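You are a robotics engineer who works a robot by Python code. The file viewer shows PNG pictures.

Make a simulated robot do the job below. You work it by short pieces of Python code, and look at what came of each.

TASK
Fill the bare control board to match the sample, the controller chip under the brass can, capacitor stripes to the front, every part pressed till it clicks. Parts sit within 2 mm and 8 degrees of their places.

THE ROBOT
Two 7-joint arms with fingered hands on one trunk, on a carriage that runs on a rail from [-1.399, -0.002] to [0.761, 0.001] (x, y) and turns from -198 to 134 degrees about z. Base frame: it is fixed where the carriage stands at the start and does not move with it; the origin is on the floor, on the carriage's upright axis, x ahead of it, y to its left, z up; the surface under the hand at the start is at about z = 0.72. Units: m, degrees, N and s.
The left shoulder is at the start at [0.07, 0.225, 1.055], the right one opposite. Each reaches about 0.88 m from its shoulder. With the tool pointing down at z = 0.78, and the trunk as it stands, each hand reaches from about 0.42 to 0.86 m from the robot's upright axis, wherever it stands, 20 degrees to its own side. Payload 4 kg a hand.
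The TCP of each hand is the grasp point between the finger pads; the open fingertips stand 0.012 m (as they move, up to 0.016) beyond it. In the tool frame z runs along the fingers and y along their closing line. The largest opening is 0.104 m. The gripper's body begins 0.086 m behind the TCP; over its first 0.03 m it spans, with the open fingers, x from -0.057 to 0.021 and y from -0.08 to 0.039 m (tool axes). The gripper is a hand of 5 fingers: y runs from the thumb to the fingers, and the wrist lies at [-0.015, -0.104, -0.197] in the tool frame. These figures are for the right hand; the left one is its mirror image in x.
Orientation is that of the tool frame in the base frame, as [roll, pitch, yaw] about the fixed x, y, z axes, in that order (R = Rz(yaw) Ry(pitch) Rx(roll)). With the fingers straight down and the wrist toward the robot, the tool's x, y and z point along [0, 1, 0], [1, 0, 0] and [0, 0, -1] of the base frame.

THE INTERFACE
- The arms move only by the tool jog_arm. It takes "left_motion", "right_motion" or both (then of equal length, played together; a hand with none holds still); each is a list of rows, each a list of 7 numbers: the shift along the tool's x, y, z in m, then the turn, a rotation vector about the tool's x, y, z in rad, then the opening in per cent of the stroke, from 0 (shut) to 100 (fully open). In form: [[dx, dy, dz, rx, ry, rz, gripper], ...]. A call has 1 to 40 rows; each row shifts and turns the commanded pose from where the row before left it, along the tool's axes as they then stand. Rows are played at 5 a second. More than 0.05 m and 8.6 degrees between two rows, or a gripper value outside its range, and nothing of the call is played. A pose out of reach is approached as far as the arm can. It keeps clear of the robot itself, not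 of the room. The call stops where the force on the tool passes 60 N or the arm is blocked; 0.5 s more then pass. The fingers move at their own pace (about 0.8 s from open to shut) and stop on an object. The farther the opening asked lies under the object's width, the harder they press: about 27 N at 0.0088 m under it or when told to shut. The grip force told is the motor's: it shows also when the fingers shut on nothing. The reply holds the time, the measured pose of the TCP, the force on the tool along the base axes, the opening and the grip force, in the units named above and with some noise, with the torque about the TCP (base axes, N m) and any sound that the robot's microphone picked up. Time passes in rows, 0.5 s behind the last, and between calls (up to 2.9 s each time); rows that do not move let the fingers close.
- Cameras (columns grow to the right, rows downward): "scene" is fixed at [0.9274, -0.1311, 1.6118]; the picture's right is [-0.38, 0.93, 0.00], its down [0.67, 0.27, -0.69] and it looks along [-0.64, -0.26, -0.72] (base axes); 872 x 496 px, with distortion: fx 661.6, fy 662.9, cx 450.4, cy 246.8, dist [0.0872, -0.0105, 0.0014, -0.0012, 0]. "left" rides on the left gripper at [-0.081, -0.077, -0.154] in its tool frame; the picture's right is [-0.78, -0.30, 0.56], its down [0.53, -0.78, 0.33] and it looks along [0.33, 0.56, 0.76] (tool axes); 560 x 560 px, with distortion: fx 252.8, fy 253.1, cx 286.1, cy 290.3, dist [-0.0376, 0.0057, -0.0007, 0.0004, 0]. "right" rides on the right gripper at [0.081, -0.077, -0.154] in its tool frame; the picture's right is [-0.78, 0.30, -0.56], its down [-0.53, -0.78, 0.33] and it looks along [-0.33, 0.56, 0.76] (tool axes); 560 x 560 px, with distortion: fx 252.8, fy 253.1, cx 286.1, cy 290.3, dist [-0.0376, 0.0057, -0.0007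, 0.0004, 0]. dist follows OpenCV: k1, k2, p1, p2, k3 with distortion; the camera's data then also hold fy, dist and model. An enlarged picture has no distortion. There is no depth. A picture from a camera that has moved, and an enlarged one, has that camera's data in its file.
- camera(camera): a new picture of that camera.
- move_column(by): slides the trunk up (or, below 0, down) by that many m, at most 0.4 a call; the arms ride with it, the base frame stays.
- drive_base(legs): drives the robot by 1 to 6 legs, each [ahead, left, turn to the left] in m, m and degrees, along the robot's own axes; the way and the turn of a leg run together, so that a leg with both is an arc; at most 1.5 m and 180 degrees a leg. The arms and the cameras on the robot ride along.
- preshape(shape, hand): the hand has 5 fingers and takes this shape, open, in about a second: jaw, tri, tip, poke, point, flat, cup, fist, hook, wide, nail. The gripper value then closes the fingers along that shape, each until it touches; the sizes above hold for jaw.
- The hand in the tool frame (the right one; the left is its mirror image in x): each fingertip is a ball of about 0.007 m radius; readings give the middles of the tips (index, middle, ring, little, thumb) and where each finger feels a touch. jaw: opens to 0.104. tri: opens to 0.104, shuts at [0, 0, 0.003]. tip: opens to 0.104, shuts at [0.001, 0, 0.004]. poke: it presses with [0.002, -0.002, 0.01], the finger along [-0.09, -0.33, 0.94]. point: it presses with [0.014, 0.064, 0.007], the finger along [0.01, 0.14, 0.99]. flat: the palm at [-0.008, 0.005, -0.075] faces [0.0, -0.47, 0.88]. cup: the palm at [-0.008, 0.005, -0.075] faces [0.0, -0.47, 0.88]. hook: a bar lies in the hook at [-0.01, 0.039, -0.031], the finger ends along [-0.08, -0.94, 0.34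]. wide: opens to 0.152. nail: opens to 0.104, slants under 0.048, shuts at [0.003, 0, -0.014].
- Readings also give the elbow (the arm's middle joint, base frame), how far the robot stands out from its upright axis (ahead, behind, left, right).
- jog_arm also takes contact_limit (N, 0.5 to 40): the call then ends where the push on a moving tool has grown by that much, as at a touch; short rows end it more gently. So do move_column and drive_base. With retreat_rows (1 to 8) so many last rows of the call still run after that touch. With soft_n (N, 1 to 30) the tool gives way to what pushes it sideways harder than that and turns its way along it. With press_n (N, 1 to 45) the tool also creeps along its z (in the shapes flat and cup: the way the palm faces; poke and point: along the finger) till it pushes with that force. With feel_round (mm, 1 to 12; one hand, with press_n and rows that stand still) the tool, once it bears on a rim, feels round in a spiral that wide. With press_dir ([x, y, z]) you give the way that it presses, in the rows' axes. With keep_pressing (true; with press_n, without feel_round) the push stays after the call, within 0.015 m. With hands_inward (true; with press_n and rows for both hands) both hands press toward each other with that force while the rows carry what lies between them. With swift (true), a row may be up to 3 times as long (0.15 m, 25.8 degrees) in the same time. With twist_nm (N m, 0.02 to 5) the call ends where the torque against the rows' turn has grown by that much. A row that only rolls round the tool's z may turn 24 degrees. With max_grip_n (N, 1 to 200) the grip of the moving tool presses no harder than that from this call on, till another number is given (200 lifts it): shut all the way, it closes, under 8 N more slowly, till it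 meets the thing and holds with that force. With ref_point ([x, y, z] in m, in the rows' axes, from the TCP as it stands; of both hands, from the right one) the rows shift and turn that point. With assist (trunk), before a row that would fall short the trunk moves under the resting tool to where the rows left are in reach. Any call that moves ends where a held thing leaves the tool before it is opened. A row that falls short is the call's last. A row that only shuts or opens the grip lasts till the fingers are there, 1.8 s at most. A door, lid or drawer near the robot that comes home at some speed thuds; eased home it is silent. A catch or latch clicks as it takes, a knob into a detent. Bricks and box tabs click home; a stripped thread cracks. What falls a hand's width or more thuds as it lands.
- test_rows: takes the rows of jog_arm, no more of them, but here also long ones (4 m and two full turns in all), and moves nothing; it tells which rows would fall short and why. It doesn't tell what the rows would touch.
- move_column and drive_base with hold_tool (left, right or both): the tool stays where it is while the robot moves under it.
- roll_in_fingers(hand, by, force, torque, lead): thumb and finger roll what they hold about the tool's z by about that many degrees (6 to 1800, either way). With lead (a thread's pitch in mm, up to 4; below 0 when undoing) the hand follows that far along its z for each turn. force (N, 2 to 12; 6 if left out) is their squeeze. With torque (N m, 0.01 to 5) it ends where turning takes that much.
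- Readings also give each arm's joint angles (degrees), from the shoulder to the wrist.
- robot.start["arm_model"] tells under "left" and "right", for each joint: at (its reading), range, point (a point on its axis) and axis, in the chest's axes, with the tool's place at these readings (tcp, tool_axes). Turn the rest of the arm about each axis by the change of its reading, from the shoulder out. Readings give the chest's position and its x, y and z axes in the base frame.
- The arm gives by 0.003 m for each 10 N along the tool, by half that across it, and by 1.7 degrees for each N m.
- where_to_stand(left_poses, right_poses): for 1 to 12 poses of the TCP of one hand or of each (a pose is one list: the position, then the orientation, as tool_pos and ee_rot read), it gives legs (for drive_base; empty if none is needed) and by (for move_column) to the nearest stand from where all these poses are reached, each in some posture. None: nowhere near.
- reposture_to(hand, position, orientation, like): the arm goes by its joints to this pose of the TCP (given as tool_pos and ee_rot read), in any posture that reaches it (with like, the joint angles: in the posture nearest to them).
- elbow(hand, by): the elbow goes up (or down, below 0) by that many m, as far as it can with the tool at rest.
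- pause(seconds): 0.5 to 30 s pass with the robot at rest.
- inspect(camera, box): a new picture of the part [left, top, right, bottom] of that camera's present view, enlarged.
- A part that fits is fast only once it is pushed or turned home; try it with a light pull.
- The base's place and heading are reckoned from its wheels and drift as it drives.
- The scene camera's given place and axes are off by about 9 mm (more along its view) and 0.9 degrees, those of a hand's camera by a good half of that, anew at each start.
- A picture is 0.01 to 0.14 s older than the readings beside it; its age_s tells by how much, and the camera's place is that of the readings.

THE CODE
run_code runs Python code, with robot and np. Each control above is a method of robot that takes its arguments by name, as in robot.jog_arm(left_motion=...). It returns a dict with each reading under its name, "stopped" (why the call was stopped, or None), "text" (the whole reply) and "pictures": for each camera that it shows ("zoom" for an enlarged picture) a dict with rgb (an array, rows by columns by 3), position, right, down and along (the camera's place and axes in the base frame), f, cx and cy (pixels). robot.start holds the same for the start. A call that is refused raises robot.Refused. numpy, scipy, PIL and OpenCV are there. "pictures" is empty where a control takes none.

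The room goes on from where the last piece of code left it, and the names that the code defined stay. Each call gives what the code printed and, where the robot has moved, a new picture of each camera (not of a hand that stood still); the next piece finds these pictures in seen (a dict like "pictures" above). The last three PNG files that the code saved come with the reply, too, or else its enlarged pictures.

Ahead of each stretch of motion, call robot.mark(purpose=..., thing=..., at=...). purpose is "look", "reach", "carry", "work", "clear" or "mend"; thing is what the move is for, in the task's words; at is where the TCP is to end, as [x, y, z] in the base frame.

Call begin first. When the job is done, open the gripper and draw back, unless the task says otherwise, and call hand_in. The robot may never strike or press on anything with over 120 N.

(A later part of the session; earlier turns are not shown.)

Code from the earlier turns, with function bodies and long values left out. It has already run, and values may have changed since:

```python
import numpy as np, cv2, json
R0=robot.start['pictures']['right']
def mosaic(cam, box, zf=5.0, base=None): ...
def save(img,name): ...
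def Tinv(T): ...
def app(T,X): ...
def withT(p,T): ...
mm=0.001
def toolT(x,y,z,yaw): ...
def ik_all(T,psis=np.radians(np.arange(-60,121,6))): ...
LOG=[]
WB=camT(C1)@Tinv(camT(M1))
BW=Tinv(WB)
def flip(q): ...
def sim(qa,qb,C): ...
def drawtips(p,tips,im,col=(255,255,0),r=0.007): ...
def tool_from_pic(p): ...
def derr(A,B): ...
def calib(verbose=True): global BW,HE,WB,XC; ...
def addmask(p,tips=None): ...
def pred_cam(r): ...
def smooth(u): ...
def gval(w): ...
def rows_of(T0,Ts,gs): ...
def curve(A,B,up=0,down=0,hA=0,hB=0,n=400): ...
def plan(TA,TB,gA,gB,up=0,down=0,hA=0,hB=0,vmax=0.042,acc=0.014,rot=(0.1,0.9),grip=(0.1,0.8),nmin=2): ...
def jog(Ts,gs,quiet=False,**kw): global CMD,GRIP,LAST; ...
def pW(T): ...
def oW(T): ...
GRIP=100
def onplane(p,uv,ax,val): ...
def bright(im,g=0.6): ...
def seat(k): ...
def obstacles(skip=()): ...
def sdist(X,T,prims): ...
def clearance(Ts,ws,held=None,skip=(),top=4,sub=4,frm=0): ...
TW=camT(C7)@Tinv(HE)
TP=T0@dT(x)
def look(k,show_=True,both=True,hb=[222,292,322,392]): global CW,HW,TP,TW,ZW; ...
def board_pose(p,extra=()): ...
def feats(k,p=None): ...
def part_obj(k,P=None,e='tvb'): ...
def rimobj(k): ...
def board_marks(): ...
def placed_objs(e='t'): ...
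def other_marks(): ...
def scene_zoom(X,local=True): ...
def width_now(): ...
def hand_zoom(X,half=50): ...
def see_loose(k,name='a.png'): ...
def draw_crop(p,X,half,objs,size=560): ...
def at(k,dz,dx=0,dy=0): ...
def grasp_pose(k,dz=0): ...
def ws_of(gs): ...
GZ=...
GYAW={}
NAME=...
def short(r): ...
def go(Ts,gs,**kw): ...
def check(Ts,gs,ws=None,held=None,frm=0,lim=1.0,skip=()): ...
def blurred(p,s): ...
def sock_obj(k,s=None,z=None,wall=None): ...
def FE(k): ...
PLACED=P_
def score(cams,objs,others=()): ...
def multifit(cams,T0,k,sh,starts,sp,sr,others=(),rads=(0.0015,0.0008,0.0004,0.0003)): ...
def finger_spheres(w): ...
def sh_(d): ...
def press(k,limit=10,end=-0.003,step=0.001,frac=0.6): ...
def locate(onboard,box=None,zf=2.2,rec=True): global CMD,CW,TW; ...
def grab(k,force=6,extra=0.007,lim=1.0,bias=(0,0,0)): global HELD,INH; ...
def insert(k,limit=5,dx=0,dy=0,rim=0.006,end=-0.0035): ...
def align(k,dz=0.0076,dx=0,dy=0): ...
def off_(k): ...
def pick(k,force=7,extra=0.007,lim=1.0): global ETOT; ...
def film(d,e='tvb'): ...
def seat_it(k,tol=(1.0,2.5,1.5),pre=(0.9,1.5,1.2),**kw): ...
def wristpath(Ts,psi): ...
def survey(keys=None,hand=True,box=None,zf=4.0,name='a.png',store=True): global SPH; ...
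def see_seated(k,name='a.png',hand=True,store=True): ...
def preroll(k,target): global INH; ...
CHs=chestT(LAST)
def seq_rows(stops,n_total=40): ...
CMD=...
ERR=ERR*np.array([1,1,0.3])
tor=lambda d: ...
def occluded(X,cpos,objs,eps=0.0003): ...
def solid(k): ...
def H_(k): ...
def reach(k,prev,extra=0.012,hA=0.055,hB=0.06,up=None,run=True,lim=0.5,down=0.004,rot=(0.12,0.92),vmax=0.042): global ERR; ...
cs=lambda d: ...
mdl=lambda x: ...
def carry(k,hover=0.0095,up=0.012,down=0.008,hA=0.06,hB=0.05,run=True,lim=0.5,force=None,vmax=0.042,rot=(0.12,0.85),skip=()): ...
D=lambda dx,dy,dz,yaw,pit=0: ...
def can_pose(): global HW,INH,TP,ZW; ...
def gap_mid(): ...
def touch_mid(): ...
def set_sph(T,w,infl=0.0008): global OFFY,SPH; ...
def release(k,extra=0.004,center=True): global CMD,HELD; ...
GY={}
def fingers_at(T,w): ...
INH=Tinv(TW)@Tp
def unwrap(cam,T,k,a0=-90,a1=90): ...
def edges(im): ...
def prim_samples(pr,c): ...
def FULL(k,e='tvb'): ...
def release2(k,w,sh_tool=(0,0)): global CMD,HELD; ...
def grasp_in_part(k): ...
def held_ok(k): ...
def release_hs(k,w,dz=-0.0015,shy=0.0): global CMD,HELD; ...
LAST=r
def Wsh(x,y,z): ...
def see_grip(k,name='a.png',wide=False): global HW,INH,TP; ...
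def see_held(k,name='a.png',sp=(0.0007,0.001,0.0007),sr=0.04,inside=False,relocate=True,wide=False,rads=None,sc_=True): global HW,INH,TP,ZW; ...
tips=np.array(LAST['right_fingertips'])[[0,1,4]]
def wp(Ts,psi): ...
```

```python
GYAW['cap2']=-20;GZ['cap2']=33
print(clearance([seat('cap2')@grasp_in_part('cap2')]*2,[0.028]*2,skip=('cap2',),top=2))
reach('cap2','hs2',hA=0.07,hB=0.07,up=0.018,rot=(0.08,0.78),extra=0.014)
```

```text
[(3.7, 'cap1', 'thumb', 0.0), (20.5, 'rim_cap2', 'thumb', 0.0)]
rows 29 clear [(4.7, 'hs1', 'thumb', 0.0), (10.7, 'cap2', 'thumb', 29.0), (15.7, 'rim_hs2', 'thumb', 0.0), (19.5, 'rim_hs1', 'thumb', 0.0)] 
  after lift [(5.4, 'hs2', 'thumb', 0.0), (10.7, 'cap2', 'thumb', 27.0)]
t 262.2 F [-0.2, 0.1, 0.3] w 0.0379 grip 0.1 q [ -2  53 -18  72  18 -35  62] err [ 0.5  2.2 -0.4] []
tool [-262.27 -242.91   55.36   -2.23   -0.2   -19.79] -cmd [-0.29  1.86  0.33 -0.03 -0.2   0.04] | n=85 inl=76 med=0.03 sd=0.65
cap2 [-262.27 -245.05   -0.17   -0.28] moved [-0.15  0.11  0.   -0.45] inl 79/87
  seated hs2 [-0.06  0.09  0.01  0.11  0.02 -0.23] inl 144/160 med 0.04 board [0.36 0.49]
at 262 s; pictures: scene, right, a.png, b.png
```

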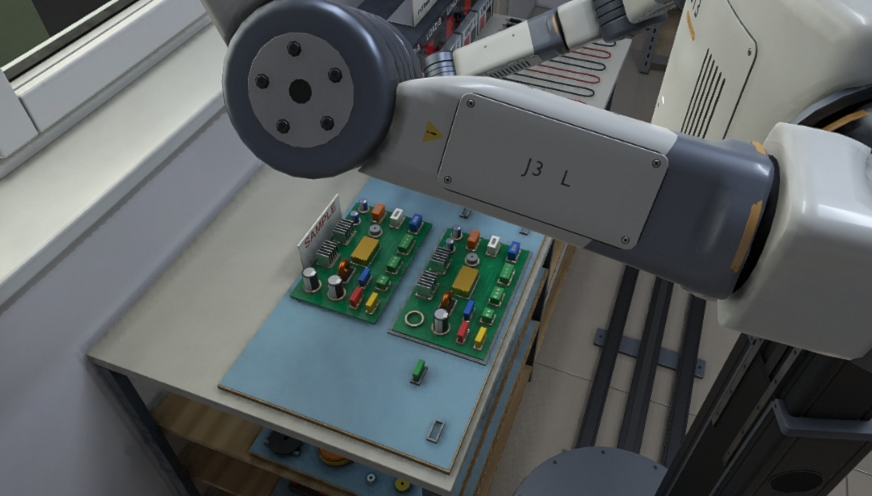

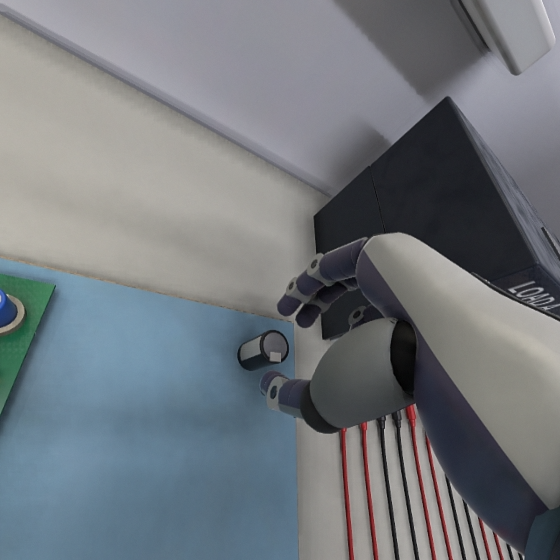

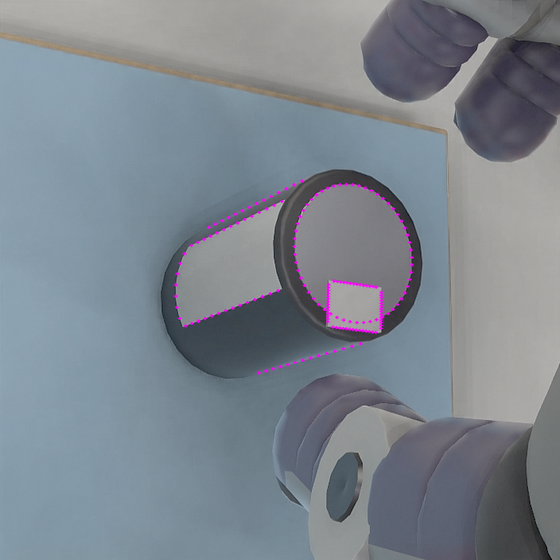

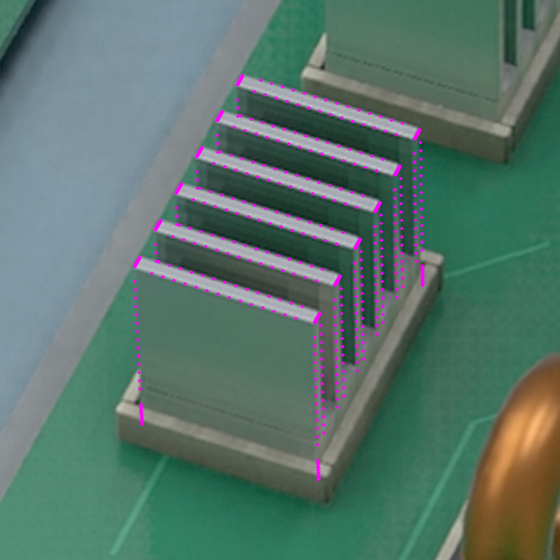

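```python
GZ['cap2']=34
if pick('cap2',extra=0.008):
    Ts,gs=plan(CMD,at('cap2',0.012),0,0,up=0.02,down=0.014,hA=0.08,hB=0.08,rot=(0.12,0.85))
    cl=clearance([WB@T for T in Ts[1:-2]],[0.023]*len(Ts),held=('cap2',INH),top=4);print(cl)
    if cl[0][0]>8: carry('cap2',hover=0.011,hA=0.08,hB=0.08,up=0.02,down=0.014,force=9)
```

```text
rows 4 clear [(27.2, 'mat', 'thumb', 4.0), (39.2, 'table', 'thumb', 4.0), (43.8, 'units', 'little', 4.0), (121.7, 'sign', 'camera', 4.0)] 
t 264.5 F [-0.5, 0.7, 0.7] w 0.0201 grip 6.3 q [  0  50 -19  68  16 -34  61] err [ 0.8  0.6 -1. ] []
  touch [[0.0056, 0.0124, 0.0022], [-0.006, 0.0136, 0.0037], None, None, [-0.0004, -0.0096, 0.003]]
Traceback (most recent call last):
  File "code64", line 13, in pick
    c0=CMD.copy();see_grip(k,name='b.png');ETOT=ERR+CMD[:3,3]-c0[:3,3];return held_ok(k)
                  ~~~~~~~~^^^^^^^^^^^^^^^^
  File "code152", line 5, in see_grip
    locate(False,rec=False);T0=part_obj(k)[0];sh=FULL(k)
    ~~~~~~^^^^^^^^^^^^^^^^^
  File "code55", line 17, in locate
    c,x,info=localize(M,T_of(d)@T0@HE,objs,rads=(0.002,0.001,0.0006,0.0004),sp=0.002,sr=0.003,others=oth)
             ~~~~~~~~^^^^^^^^^^^^^^^^^^^^^^^^^^^^^^^^^^^^^^^^^^^^^^^^^^^^^^^^^^^^^^^^^^^^^^^^^^^^^^^^^^^^
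  File "code18", line 21, in localize
    x,info=fit(np.zeros(6),[1e-3]*6,lambda x:[(withT(p,T0@dT(x)),objs)],rads=rads,others=others,prior=lambda x:np.r_[x[:3]/sp,x[3:]/sr])
           ~~~^^^^^^^^^^^^^^^^^^^^^^^^^^^^^^^^^^^^^^^^^^^^^^^^^^^^^^^^^^^^^^^^^^^^^^^^^^^^^^^^^^^^^^^^^^^^^^^^^^^^^^^^^^^^^^^^^^^^^^^^^^
ValueError: need at least one array to concatenate
at 264 s; pictures: scene, right, 975_zoom.png, 976_zoom.png, 977_zoom.png
```

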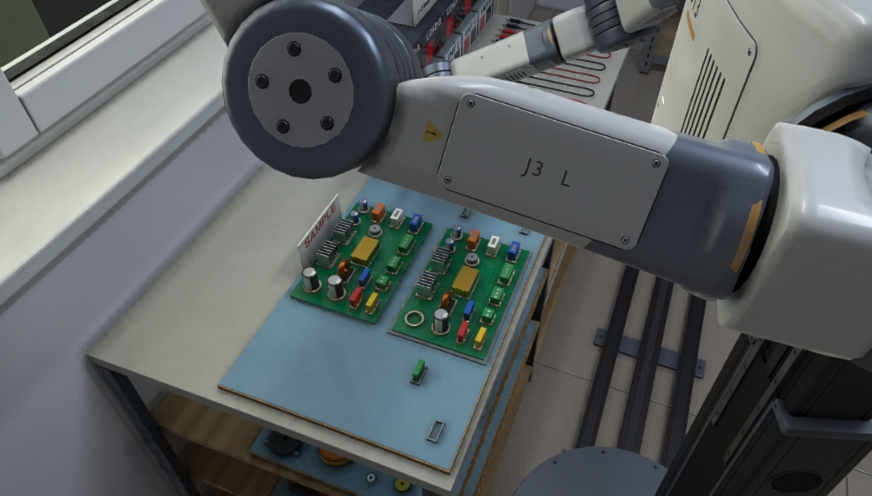

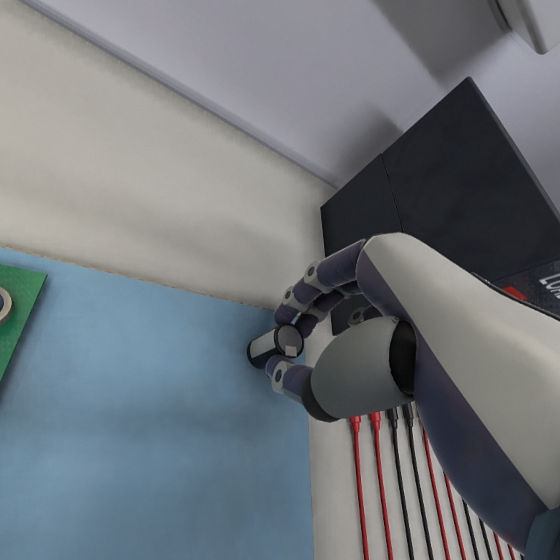

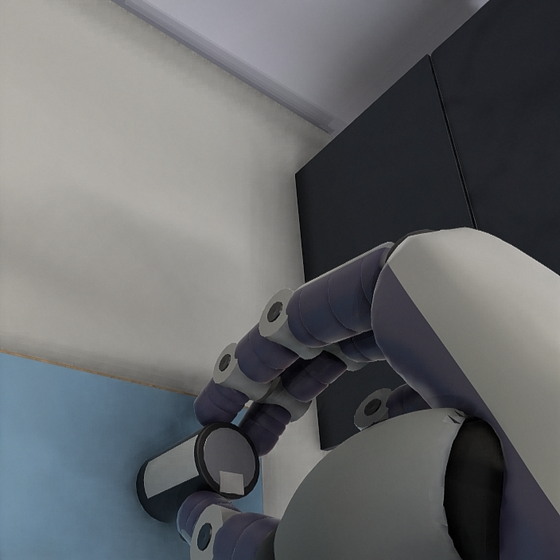

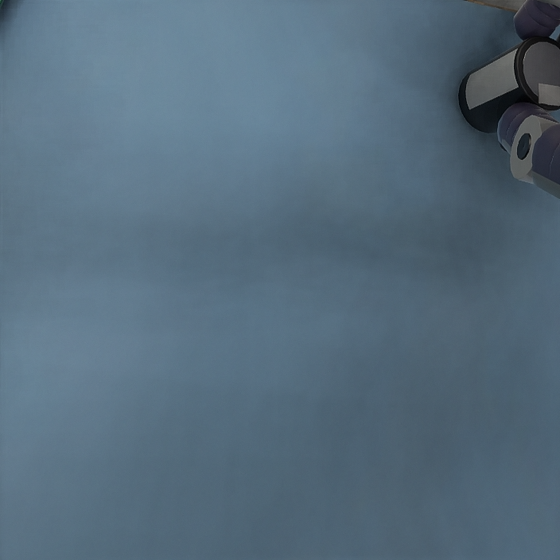

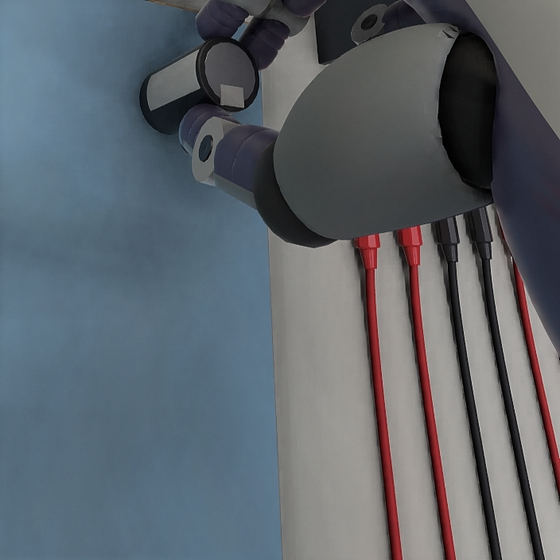

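```python
_locate=locate
def locate(onboard,box=None,zf=2.2,rec=True):
    global TW,CW
    TW=WB@CMD;CW=withT(R0,TW@HE);set_sph(TW,width_now())
see_grip('cap2',name='b.png');locate=_locate
ETOT=ERR.copy();print(held_ok('cap2'),ETOT*1000)
Ts,gs=plan(CMD,at('cap2',0.012),0,0,up=0.02,down=0.014,hA=0.08,hB=0.08,rot=(0.12,0.85))
print(clearance([WB@T for T in Ts[1:-2]],[0.023]*len(Ts),held=('cap2',INH),top=4))
```

```text
part moved [ 0.21  0.13  0.5   2.83 -0.93  0.03] inl 65/71 med 0.03 tool in part [  0.25   2.66  37.11  -5.18  -0.1  -20.05]
True [-0.2946  1.8607  0.3237]
[(22.7, 'cap1', 'part', 11.0), (26.6, 'hs2', 'part', 9.75), (27.6, 'rim_cap2', 'part', 11.0), (31.4, 'toroid', 'part', 11.0)]
at 264 s; pictures: b.png
```

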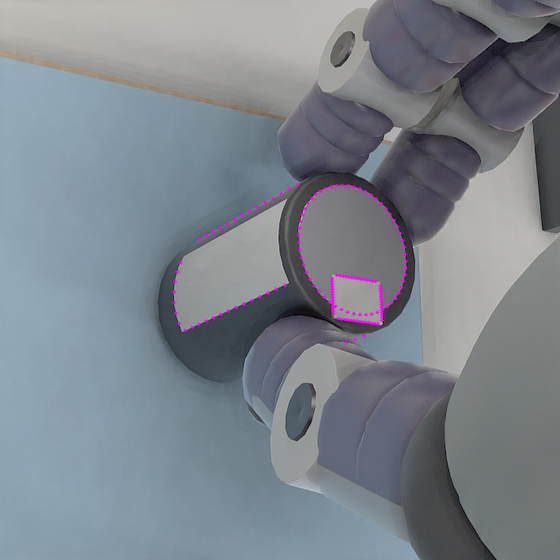

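```python
print(clearance([WB@at('cap2',0)]*2,[0.023]*2,top=2))
carry('cap2',hover=0.011,hA=0.08,hB=0.08,up=0.02,down=0.014,force=9)
```

```text
[(4.1, 'cap1', 'thumb', 0.0), (20.4, 'rim_cap2', 'thumb', 0.0)]
rows 16 clear [(5.2, 'rim_cap2', 'part', 16.0), (8.4, 'cap1', 'thumb', 16.0), (9.2, 'mat', 'part', 1.0), (11.2, 'board', 'part', 16.0)] 
t 268.1 F [-0.3, 0.7, -0.7] w 0.018 grip 8.9 q [ -6  20 -40 102 -31 -80  88] err [ 0.3 -1.1 -1.7] []
  touch [[0.0061, 0.0132, 0.0038], [-0.0056, 0.0121, 0.003], None, None, [0.0007, -0.0096, 0.0025]]
tool [ 94.83 -49.46  55.62  -5.18  -0.2  -20.09] -cmd [-0.16 -1.79 -0.68  0.   -0.1  -0.04] | n=597 inl=544 med=0.06 sd=0.15
  predicted [-0.37 -0.14 10.51 -0.03 -0.09 -0.05] board shift [0.43 0.47] touch off -0.0
  part-seat [-0.36 -1.11 10.34 -2.28  0.33 -0.41] inl 78/82 med 0.03 sd [0.28 0.17 0.41 0.29 0.31 0.51]
  part-seat [-0.35 -1.09 10.33 -2.21  0.33 -0.35] inl 125/164 med 0.04 sd [0.27 0.16 0.39 0.24 0.26 0.43]
  tool in part [ -0.06   2.2   37.4   -2.99   0.24 -19.75]
at 268 s; pictures: scene, right, a.png
```

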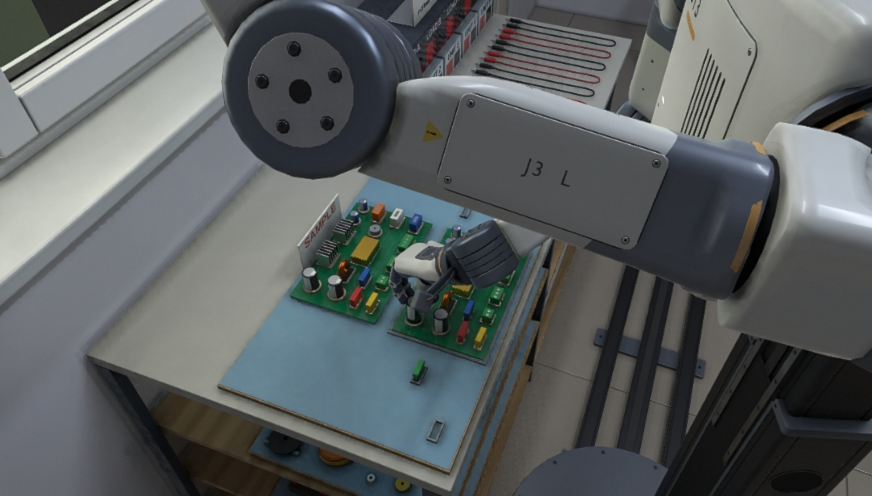

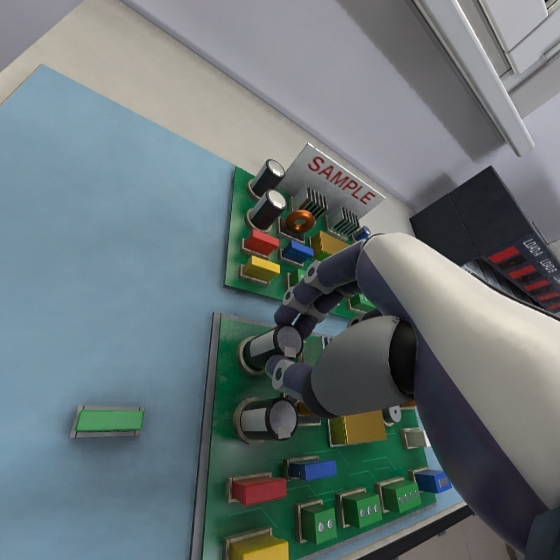

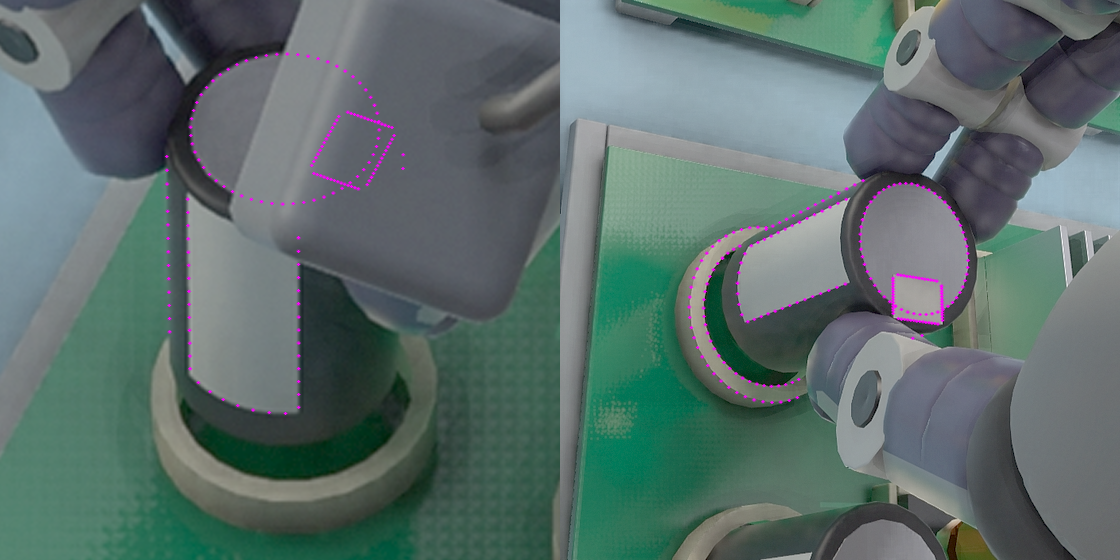

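```python
print(clearance([WB@at('cap2',0)]*2,[0.023]*2,top=2))
align('cap2',dz=0.008);o=off_('cap2');print(o)
if o[0]<1.2 and o[1]<2.0 and o[2]<3: r=insert('cap2')
```

```text
[(5.0, 'cap1', 'thumb', 0.0), (21.2, 'rim_cap2', 'thumb', 0.0)]
t 268.9 F [0.7, -0.6, 0.0] w 0.018 grip 8.9 q [ -6  20 -40 102 -29 -80  86] err [2.1 0.4 0.2] []
  touch [[0.0058, 0.0129, 0.0044], [-0.0064, 0.0115, 0.0037], None, None, [0.0003, -0.0114, 0.0026]]
tool [ 95.39 -50.    53.54  -3.34   0.44 -20.09] -cmd [ 0.45 -0.2   0.14 -0.35  0.2  -0.34] | n=606 inl=550 med=0.07 sd=0.16
  predicted [ 0.23 -0.36  8.15 -0.26  0.31 -0.34] board shift [0.43 0.47] touch off -0.7
  part-seat [ 0.23 -0.44  8.19 -0.39  0.33 -0.33] inl 76/83 med 0.03 sd [0.23 0.13 0.34 0.28 0.29 0.47]
  part-seat [ 0.21 -0.44  8.2  -0.39  0.38 -0.26] inl 112/165 med 0.03 sd [0.22 0.12 0.33 0.23 0.25 0.4 ]
  tool in part [ -0.09   2.18  37.36  -2.84   0.22 -19.82]
(np.float64(0.48754486972995625), np.float64(0.39), np.float64(0.26))
t 270.5 F [0.4, -0.2, 1.5] w 0.018 grip 9.3 q [ -6  20 -39 102 -28 -80  86] err [1.  1.1 8.2] ["stopped in row 6 (right hand): the force on the tool changed by as much as was asked; the commanded pose now lies on the row's line, as far along as the tool got"]
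  touch [[0.0059, 0.0128, 0.0029], [-0.0066, 0.0118, 0.0034], None, None, [-0.0002, -0.0113, 0.0031]]
  torque [0.02, 0.01, -0.02]
tool [ 94.98 -49.75  50.51  -2.44   0.18 -19.62] -cmd [ 0.07  0.07  8.25  0.4  -0.04  0.2 ] | n=596 inl=534 med=0.07 sd=0.17
  predicted [ 0.18  0.3   5.14  0.36 -0.17  0.2 ] board shift [0.43 0.48] touch off -0.6
  part-seat [-0.94  1.16  5.36  2.01  1.53 -0.01] inl 67/71 med 0.02 sd [0.28 0.15 0.42 0.33 0.3  0.51]
  part-seat [-0.9   1.17  5.33  2.06  1.48 -0.  ] inl 108/154 med 0.03 sd [0.27 0.14 0.4  0.24 0.25 0.4 ]
  tool in part [ -0.08   2.42  37.13  -3.89  -1.9  -19.57]
at 271 s; pictures: scene, right, a.png
```

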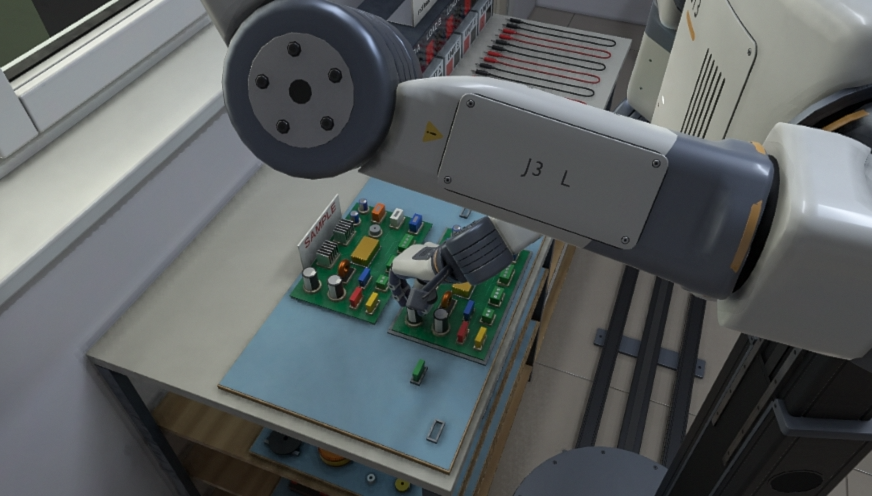

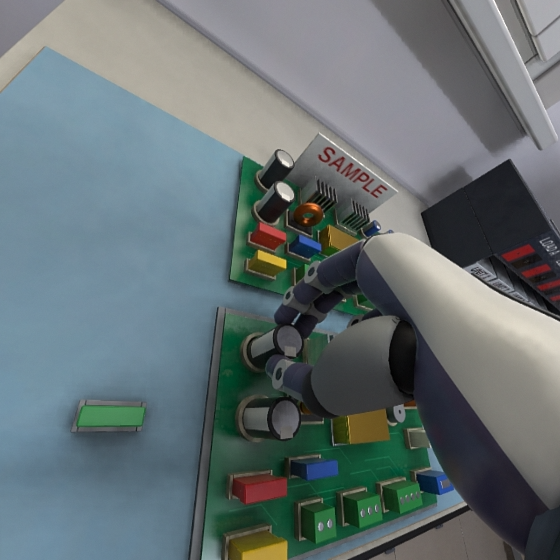

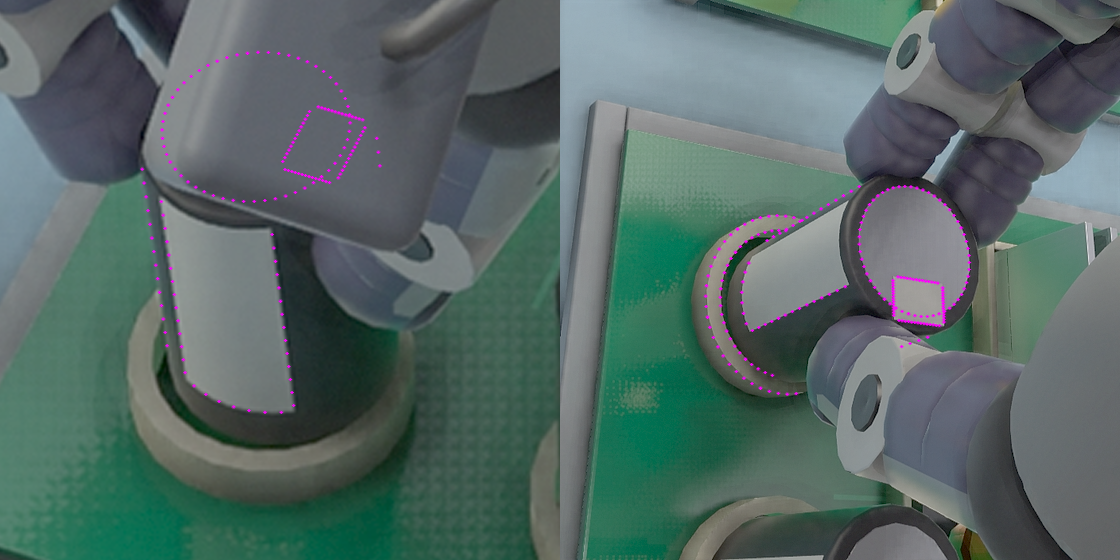

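```python
robot.mark(purpose='mend',thing=NAME['cap2']+' re-centred over its ring',at=[float(v) for v in CMD[:3,3]])
c0=CMD.copy();r=go([Wsh(0.1,-0.1,1.5)@c0,Wsh(0.4,-0.6,2.0)@c0],[0,0],contact_limit=4)
see_held('cap2',sp=(0.001,0.001,0.0005),sr=0.04,wide=True)
```

```text
t 271.3 F [-0.9, -0.7, 0.4] w 0.0181 grip 9.3 q [ -6  20 -39 102 -28 -80  86] err [ 0.1  1.7 -0.3] []
  touch [[0.0059, 0.0129, 0.0041], [-0.0053, 0.0109, 0.0033], None, None, [0.0003, -0.0112, 0.003]]
tool [ 94.8  -49.01  51.42  -2.38   0.23 -19.61] -cmd [-0.58  1.34 -1.09  0.06  0.05  0.01] | n=607 inl=558 med=0.07 sd=0.16
  predicted [-1.1   1.96  6.24  2.13  1.51  0.01] board shift [0.4  0.52] touch off -1.0
  part-seat [-0.18  1.05  6.14  0.5   0.24  0.02] inl 78/83 med 0.02 sd [0.24 0.15 0.37 0.29 0.3  0.5 ]
  part-seat [-0.16  1.07  6.11  0.53  0.19  0.04] inl 119/165 med 0.03 sd [0.23 0.14 0.36 0.23 0.25 0.4 ]
  tool in part [ -0.16   2.26  37.28  -2.82  -0.12 -19.65]
at 271 s; pictures: scene, a.png
```

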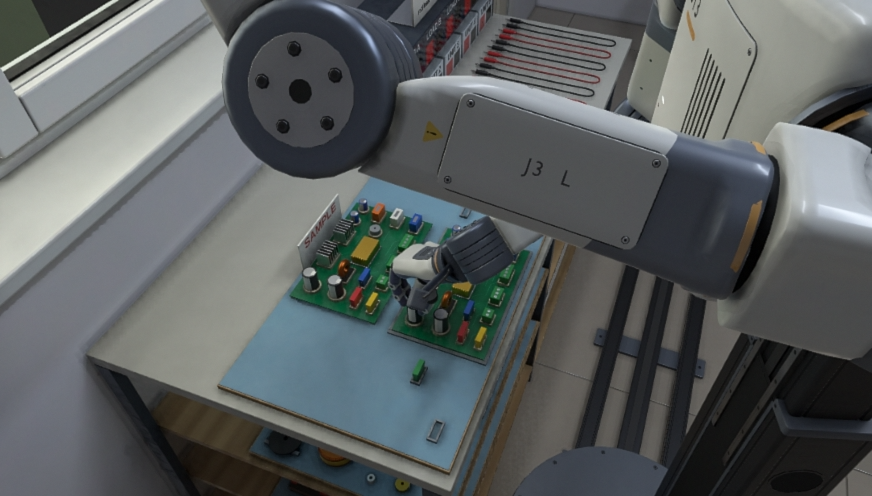

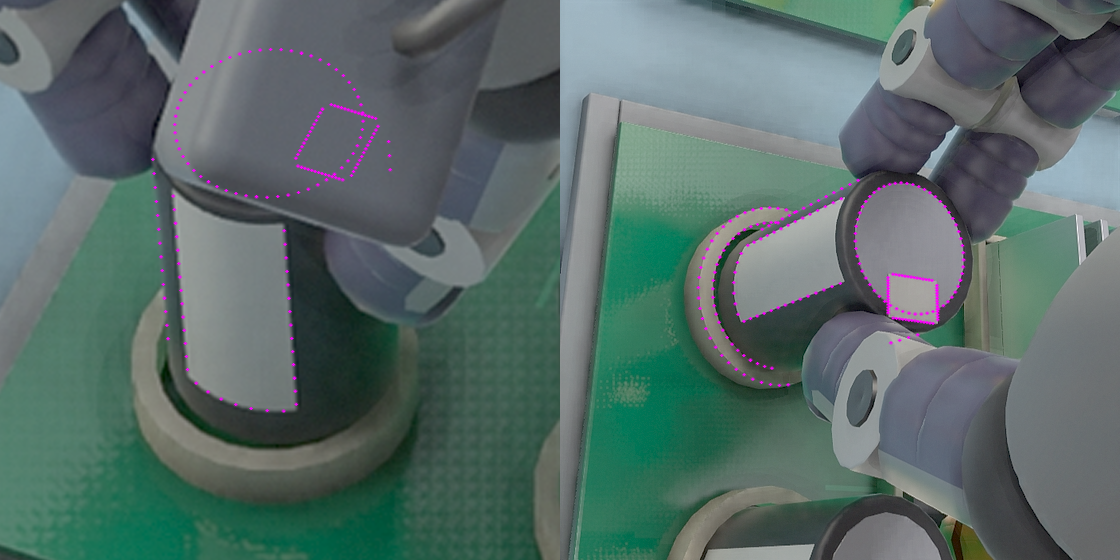

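```python
r=go([at('cap2',0.0069,0.0001,-0.0001)]*2,[0,0],contact_limit=4)
see_held('cap2',sp=(0.0005,0.0005,0.0005),sr=0.02)
e=oW(Tinv(seat('cap2'))@TP);print(e)
if np.hypot(e[0],e[1])<0.5:
    robot.mark(purpose='work',thing=NAME['cap2']+' pressed into its socket',at=[float(v) for v in at('cap2',0)[:3,3]])
    c0=CMD.copy();zs=np.arange(-1.5,-e[2]-3.6,-1.8)
    r=go([Wsh(-0.4*e[0],-0.4*e[1],z)@c0 for z in zs],[0]*len(zs),contact_limit=5)
    see_held('cap2',sp=(0.0005,0.0007,0.0008),sr=0.03,inside=True)
```

```text
t 271.9 F [0.5, -0.5, -0.3] w 0.0181 grip 9.2 q [ -6  20 -39 102 -28 -80  86] err [1.5 0.4 0.7] []
  touch [[0.0071, 0.0127, 0.0038], [-0.0056, 0.0121, 0.0029], None, None, [-0.0009, -0.0109, 0.0037]]
tool [ 95.4  -50.76  52.82  -2.76  -0.1  -19.63] -cmd [ 0.46 -0.92  0.64  0.06  0.02  0.02] | n=598 inl=540 med=0.06 sd=0.16
  predicted [ 0.56 -0.98  7.53  0.06  0.    0.02] board shift [0.41 0.51] touch off -0.4
  part-seat [ 0.53 -0.98  7.53  0.06  0.01 -0.06] inl 80/83 med 0.02 sd [0.22 0.13 0.34 0.28 0.29 0.47]
  part-seat [ 0.54 -0.98  7.52  0.08  0.02  0.02] inl 118/165 med 0.03 sd [0.22 0.12 0.33 0.22 0.24 0.39]
  tool in part [ -0.15   2.27  37.3   -2.83  -0.14 -19.65]
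[ 0.54 -0.98  7.52  0.08  0.02  0.02]
at 272 s; pictures: scene, a.png
```

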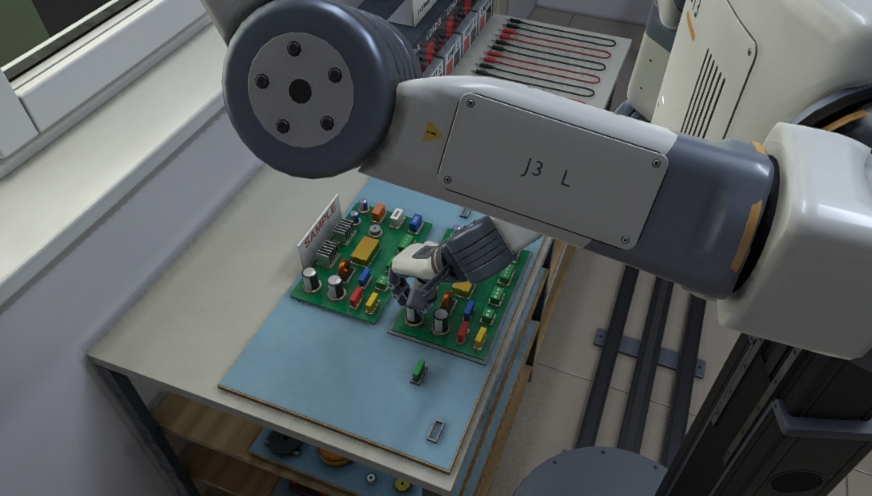

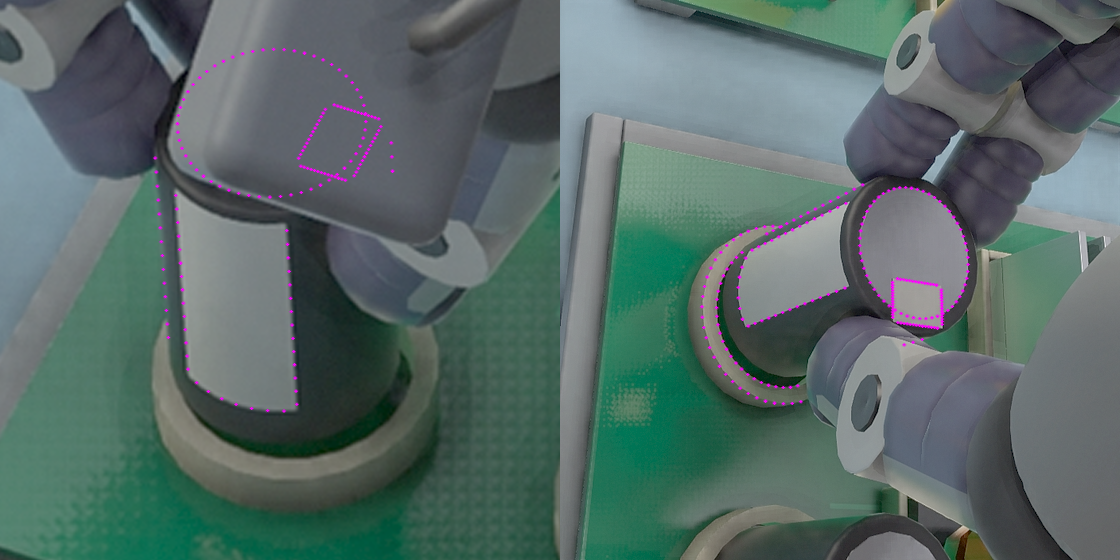

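```python
see_held('cap2',sp=(0.0005,0.0005,0.0005),sr=0.02)
for L in LOG[-5:]: print(L['t'],L['right_tool_pos'],L['chest position'],L['right_joint angles'])
p=robot.camera(camera='right');print(p['text'][:600])
```

```text
tool [ 95.4  -50.76  52.83  -2.76  -0.1  -19.63] -cmd [0.   0.   0.01 0.   0.   0.  ] | n=597 inl=538 med=0.07 sd=0.16
  predicted [ 0.54 -0.98  7.53  0.08  0.02  0.02] board shift [0.42 0.51] touch off -0.5
  part-seat [ 0.52 -0.98  7.53  0.06  0.01 -0.05] inl 77/83 med 0.03 sd [0.22 0.13 0.34 0.28 0.29 0.47]
  part-seat [ 0.53 -0.98  7.51  0.08  0.01  0.02] inl 117/165 med 0.03 sd [0.22 0.12 0.33 0.23 0.24 0.39]
  tool in part [ -0.14   2.28  37.32  -2.83  -0.13 -19.66]
268.1 [0.327, -0.429, 0.7885] [0.3719, 0.0007, 1.3499] [-6.4, 20.2, -40.4, 102.5, -31.4, -80.1, 87.7]
268.9 [0.3288, -0.4297, 0.7875] [0.372, 0.0006, 1.3499] [-5.8, 20.0, -39.7, 102.2, -28.9, -80.3, 86.2]
270.5 [0.3277, -0.429, 0.7844] [0.3719, 0.0007, 1.3499] [-5.8, 20.2, -39.4, 102.0, -27.8, -79.6, 85.6]
271.3 [0.3272, -0.4289, 0.7861] [0.3719, 0.0007, 1.3499] [-5.9, 20.2, -39.3, 102.3, -27.8, -79.7, 85.5]
271.9 [0.3282, -0.4297, 0.7868] [0.3719, 0.0007, 1.3499] [-5.9, 20.2, -39.3, 102.4, -28.2, -79.5, 85.8]
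taken
at 272 s; pictures: a.png
```

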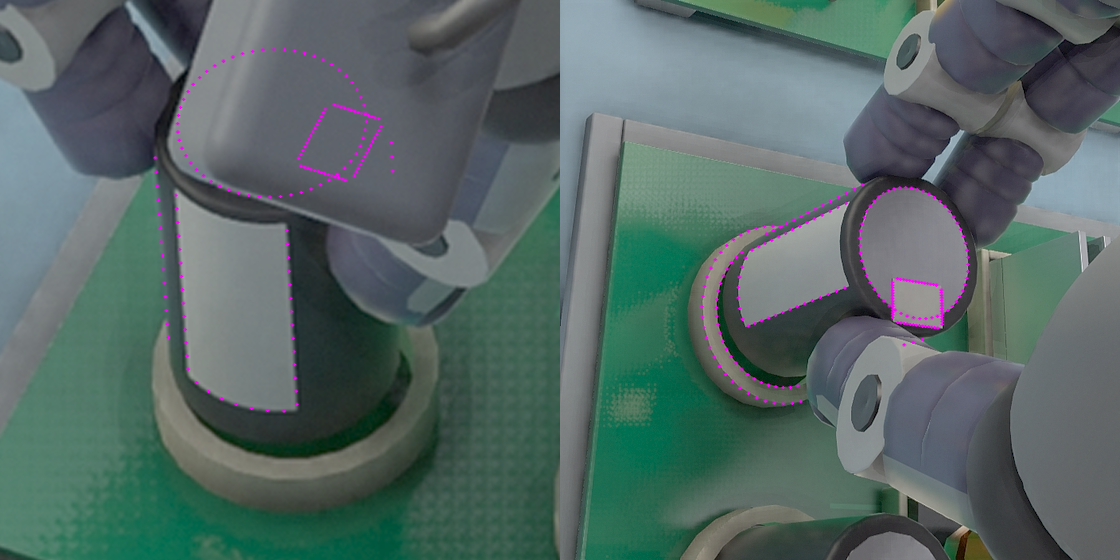

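```python
c0=CMD.copy();r=go([Wsh(-0.35,0.6,-0.9)@c0]*2,[0,0],contact_limit=3)
see_held('cap2',sp=(0.0005,0.0005,0.0005),sr=0.02)
e=oW(Tinv(seat('cap2'))@TP);print(e)
if np.hypot(e[0],e[1])<0.5:
    robot.mark(purpose='work',thing=NAME['cap2']+' pressed into its socket',at=[float(v) for v in at('cap2',0)[:3,3]])
    c0=CMD.copy();zs=np.arange(-1.5,-e[2]-3.6,-1.8)
    r=go([Wsh(-0.3*e[0],-0.3*e[1],z)@c0 for z in zs],[0]*len(zs),contact_limit=5)
    see_held('cap2',sp=(0.0005,0.0007,0.0008),sr=0.03,inside=True)
```

```text
t 272.5 F [0.3, -0.1, -1.0] w 0.0181 grip 8.2 q [ -6  20 -39 102 -28 -79  86] err [ 1.   1.5 -0.2] []
  touch [[0.0057, 0.0128, 0.004], [-0.0061, 0.0122, 0.0037], None, None, [-0.0003, -0.0113, 0.0036]]
tool [ 95.08 -49.83  51.84  -2.78  -0.12 -19.63] -cmd [ 0.03  0.33 -0.09 -0.02 -0.02  0.  ] | n=595 inl=540 med=0.06 sd=0.16
  predicted [ 0.23 -0.07  6.52  0.06 -0.01  0.02] board shift [0.43 0.49] touch off -0.6
  part-seat [ 0.21 -0.07  6.54  0.03  0.02 -0.01] inl 79/83 med 0.02 sd [0.22 0.13 0.34 0.28 0.29 0.46]
  part-seat [ 0.21 -0.08  6.52  0.05  0.02  0.06] inl 120/165 med 0.03 sd [0.22 0.12 0.33 0.22 0.24 0.38]
  tool in part [ -0.15   2.28  37.32  -2.81  -0.16 -19.69]
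[ 0.21 -0.08  6.52  0.05  0.02  0.06]
t 273.9 F [-0.4, 0.8, 4.5] w 0.0182 grip 8.7 q [ -6  20 -39 101 -29 -78  87] err [-0.4  0.4  2. ] ['heard: snap']
  touch [[0.0059, 0.0132, 0.0026], [-0.0074, 0.012, 0.0026], None, None, [-0.0006, -0.0103, 0.0029]]
tool [ 94.77 -50.05  45.16  -2.84  -0.18 -19.64] -cmd [-0.25 -0.24  2.02 -0.06 -0.06 -0.01] | n=579 inl=527 med=0.07 sd=0.16
  predicted [-0.08 -0.35 -0.16 -0.04 -0.01  0.05] board shift [0.42 0.48] touch off -0.1
  part-seat [-0.23 -0.21  0.2  -0.    0.02  0.04] inl 77/82 med 0.02 sd [0.26 0.15 0.41 0.28 0.31 0.49]
  part-seat [-0.25 -0.24  0.19 -0.03  0.06  0.08] inl 115/164 med 0.03 sd [0.25 0.14 0.39 0.23 0.25 0.4 ]
  tool in part [ -0.02   2.17  36.96  -2.79  -0.23 -19.72]
at 274 s; pictures: scene, right, a.png
```

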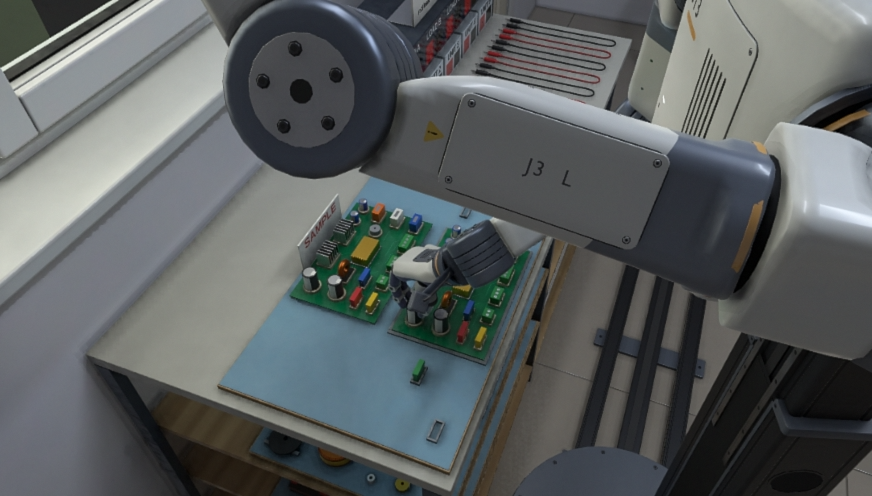

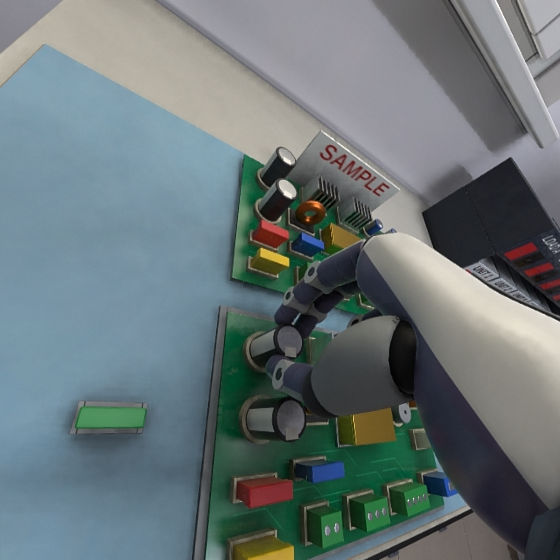

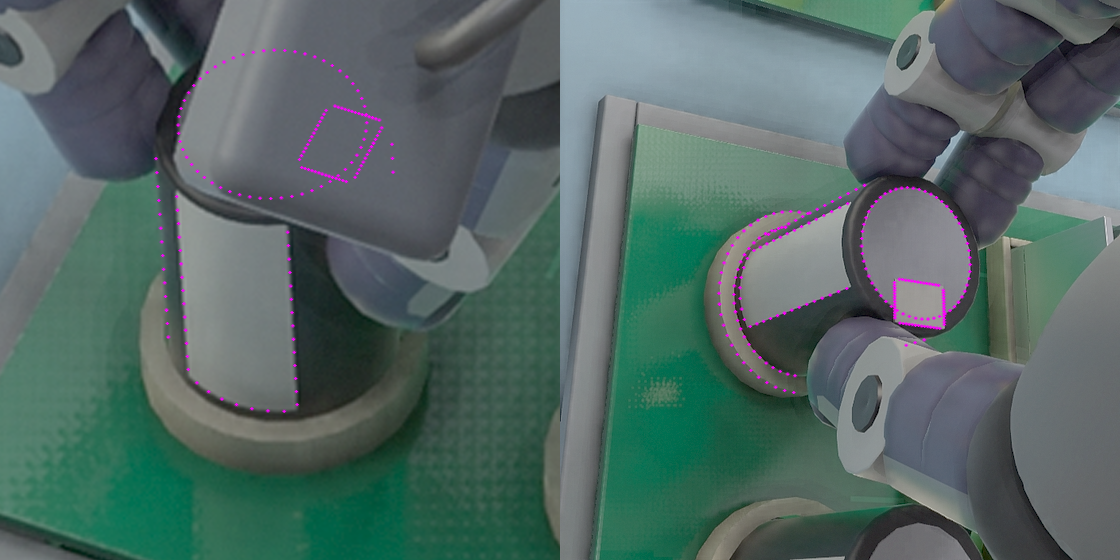

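```python
release2('cap2',0.0275,(0,0.0008))
print(LAST.get('right_touch'))
Tf=BW@toolT(-0.16,0.05,0.16,-10)
Ts,gs=plan(CMD,Tf,GRIP,100,up=0.022,down=0.0,hA=0.09,hB=0.0,rot=(0.2,0.9),grip=(0.3,0.9))
ok=check(Ts,gs,skip=('cap2',),lim=0.3);print(clearance([WB@T for T in Ts[1:]],ws_of(gs[1:]),top=3),[wristpath(Ts,p) for p in(40,60)])
if ok and not LAST.get('right_touch'):
    robot.mark(purpose='clear',thing='hand drawn back from the filled board',at=[float(v) for v in Tf[:3,3]]);go(Ts,gs)
```

```text
t 274.8 F [-0.2, 0.1, 0.9] w 0.0259 grip 0.1 q [ -6  20 -39 101 -29 -78  86] err [-0.5  2.  -2.1] []
None
rows 12 clear [(3.2, 'cap1', 'thumb', 0.0), (21.3, 'rim_cap2', 'thumb', 0.0), (23.2, 'rim_cap1', 'thumb', 0.0), (25.1, 'hs2', 'middle', 0.0)] 
[(18.2, 'cap2', 'thumb', 0.0), (20.7, 'cap1', 'thumb', 0.0), (39.2, 'hs2', 'middle', 0.0)] ['min|q6| 47  max step [10  4 10  7  5  8  6]', 'min|q6| 49  max step [15  5 14  7  1  9  4]']
t 277.8 F [0.4, -0.5, 0.3] w 0.0987 grip 0.2 q [-61  88 -19 134 -26 -65 131] err [-0.6  2.6 -1.1] []
at 278 s; pictures: scene, right
```

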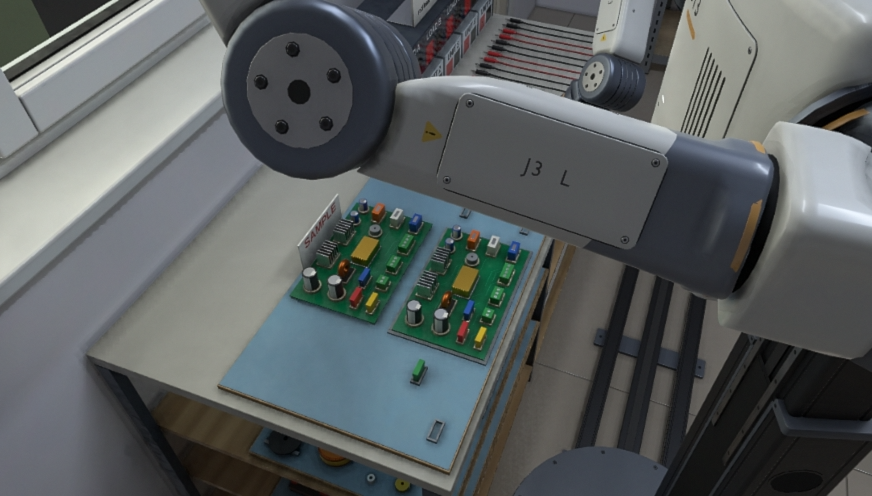

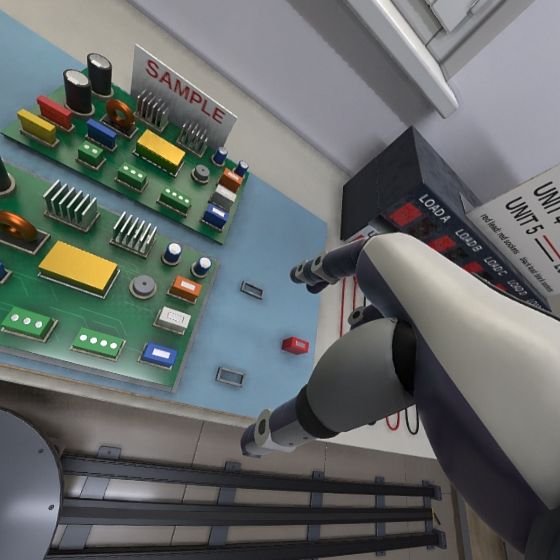

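```python
locate(True,box=[0,100,300,400],rec=False)
cams=survey(hand=True,box=[0,150,240,400],name='a.png',store=False)
M=mosaic('scene',[280,185,540,370],5.0);save(bright(M['rgb'],0.8),'c.png')
print(len(PLACED),PLACED)
print('snaps heard:',[(L['t'],L.get('heard')) for L in LOG if L.get('heard')])
```

```text
tool [-160.45   50.91  159.2    -0.29    0.19  -10.14] -cmd [-0.45  0.91 -0.8  -0.29  0.19 -0.14] | n=1068 inl=903 med=0.08 sd=0.32
board in W [0.45 0.46 0.02] [-0.01 -0.02  0.  ] inl 420/446
hand view inl 313/320
white      [-0.1   0.17  0.27  0.3   0.43  0.36] inl 104/114 sd z 0.15
bluerelay  [ 0.31  0.19  0.45  0.28 -0.42  0.53] inl 89/114 sd z 0.19
t2         [-0.42  0.34  0.09  0.85  1.34 -0.16] inl 47/111 sd z 0.72
t3         [-0.08  0.31  0.15  0.53  0.59 -0.36] inl 117/129 sd z 0.12
yellow     [-0.42  0.19  0.19  0.53  0.86 -2.48] inl 52/115 sd z 0.74
redfilm    [-0.09  0.49  0.19  1.48 -0.07 -0.93] inl 52/114 sd z 0.74
bluefilm   [0.21 0.32 0.78 0.53 0.13 0.15] inl 65/114 sd z 0.25
toroid     [ 0.02 -0.01  0.06  0.49  0.27 -1.67] inl 48/66 sd z 0.33
can        [-0.12  0.15  0.19  0.49  0.55 -0.07] inl 75/79 sd z 0.17
buzzer     [ 0.54  0.27  0.23  0.66 -1.54 -0.01] inl 79/96 sd z 0.14
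scap2      [ 0.23 -0.11  0.11 -0.32 -0.35  0.09] inl 125/143 sd z 0.13
t4         [-0.03  0.42  0.42  0.78  0.52  0.63] inl 118/145 sd z 0.11
cap1       [-0.18 -0.04  0.06 -0.07  0.26  2.14] inl 82/143 sd z 0.71
orange     [ 0.16 -0.01  0.22  0.09 -0.38  0.21] inl 101/112 sd z 0.15
scap1      [ 0.07 -0.11  0.02 -0.25 -0.1   0.41] inl 139/156 sd z 0.12
hs1        [ 0.22  0.11  0.1   0.01 -0.51  0.76] inl 320/338 sd z 0.09
hs2        [-0.11  0.19  0.1   0.23  0.12 -0.02] inl 291/325 sd z 0.07
cap2       [ 0.07 -0.05  0.33 -0.14  0.22  0.23] inl 85/143 sd z 0.22
19 ['white', 'bluerelay', 't2', 't3', 'yellow', 'redfilm', 'bluefilm', 'chip', 'toroid', 'can', 'buzzer', 'scap2', 't4', 'cap1', 'orange', 'scap1', 'hs1', 'hs2', 'cap2']
snaps heard: [(25.3, 'snap'), (43.2, 'snap'), (53.1, 'snap'), (66.5, 'snap'), (81.3, 'snap'), (94.1, 'snap'), (109.2, 'snap'), (124.3, 'snap'), (135.9, 'snap'), (153.2, 'snap'), (165.5, 'snap'), (177.6, 'snap'), (191.9, 'snap'), (202.4, 'snap'), (216.2, 'snap'), (227.2, 'snap'), (240.0, 'snap'), (254.4, 'snap'), (273.9, 'snap')]
at 278 s; pictures: a.png, b.png, c.png
```

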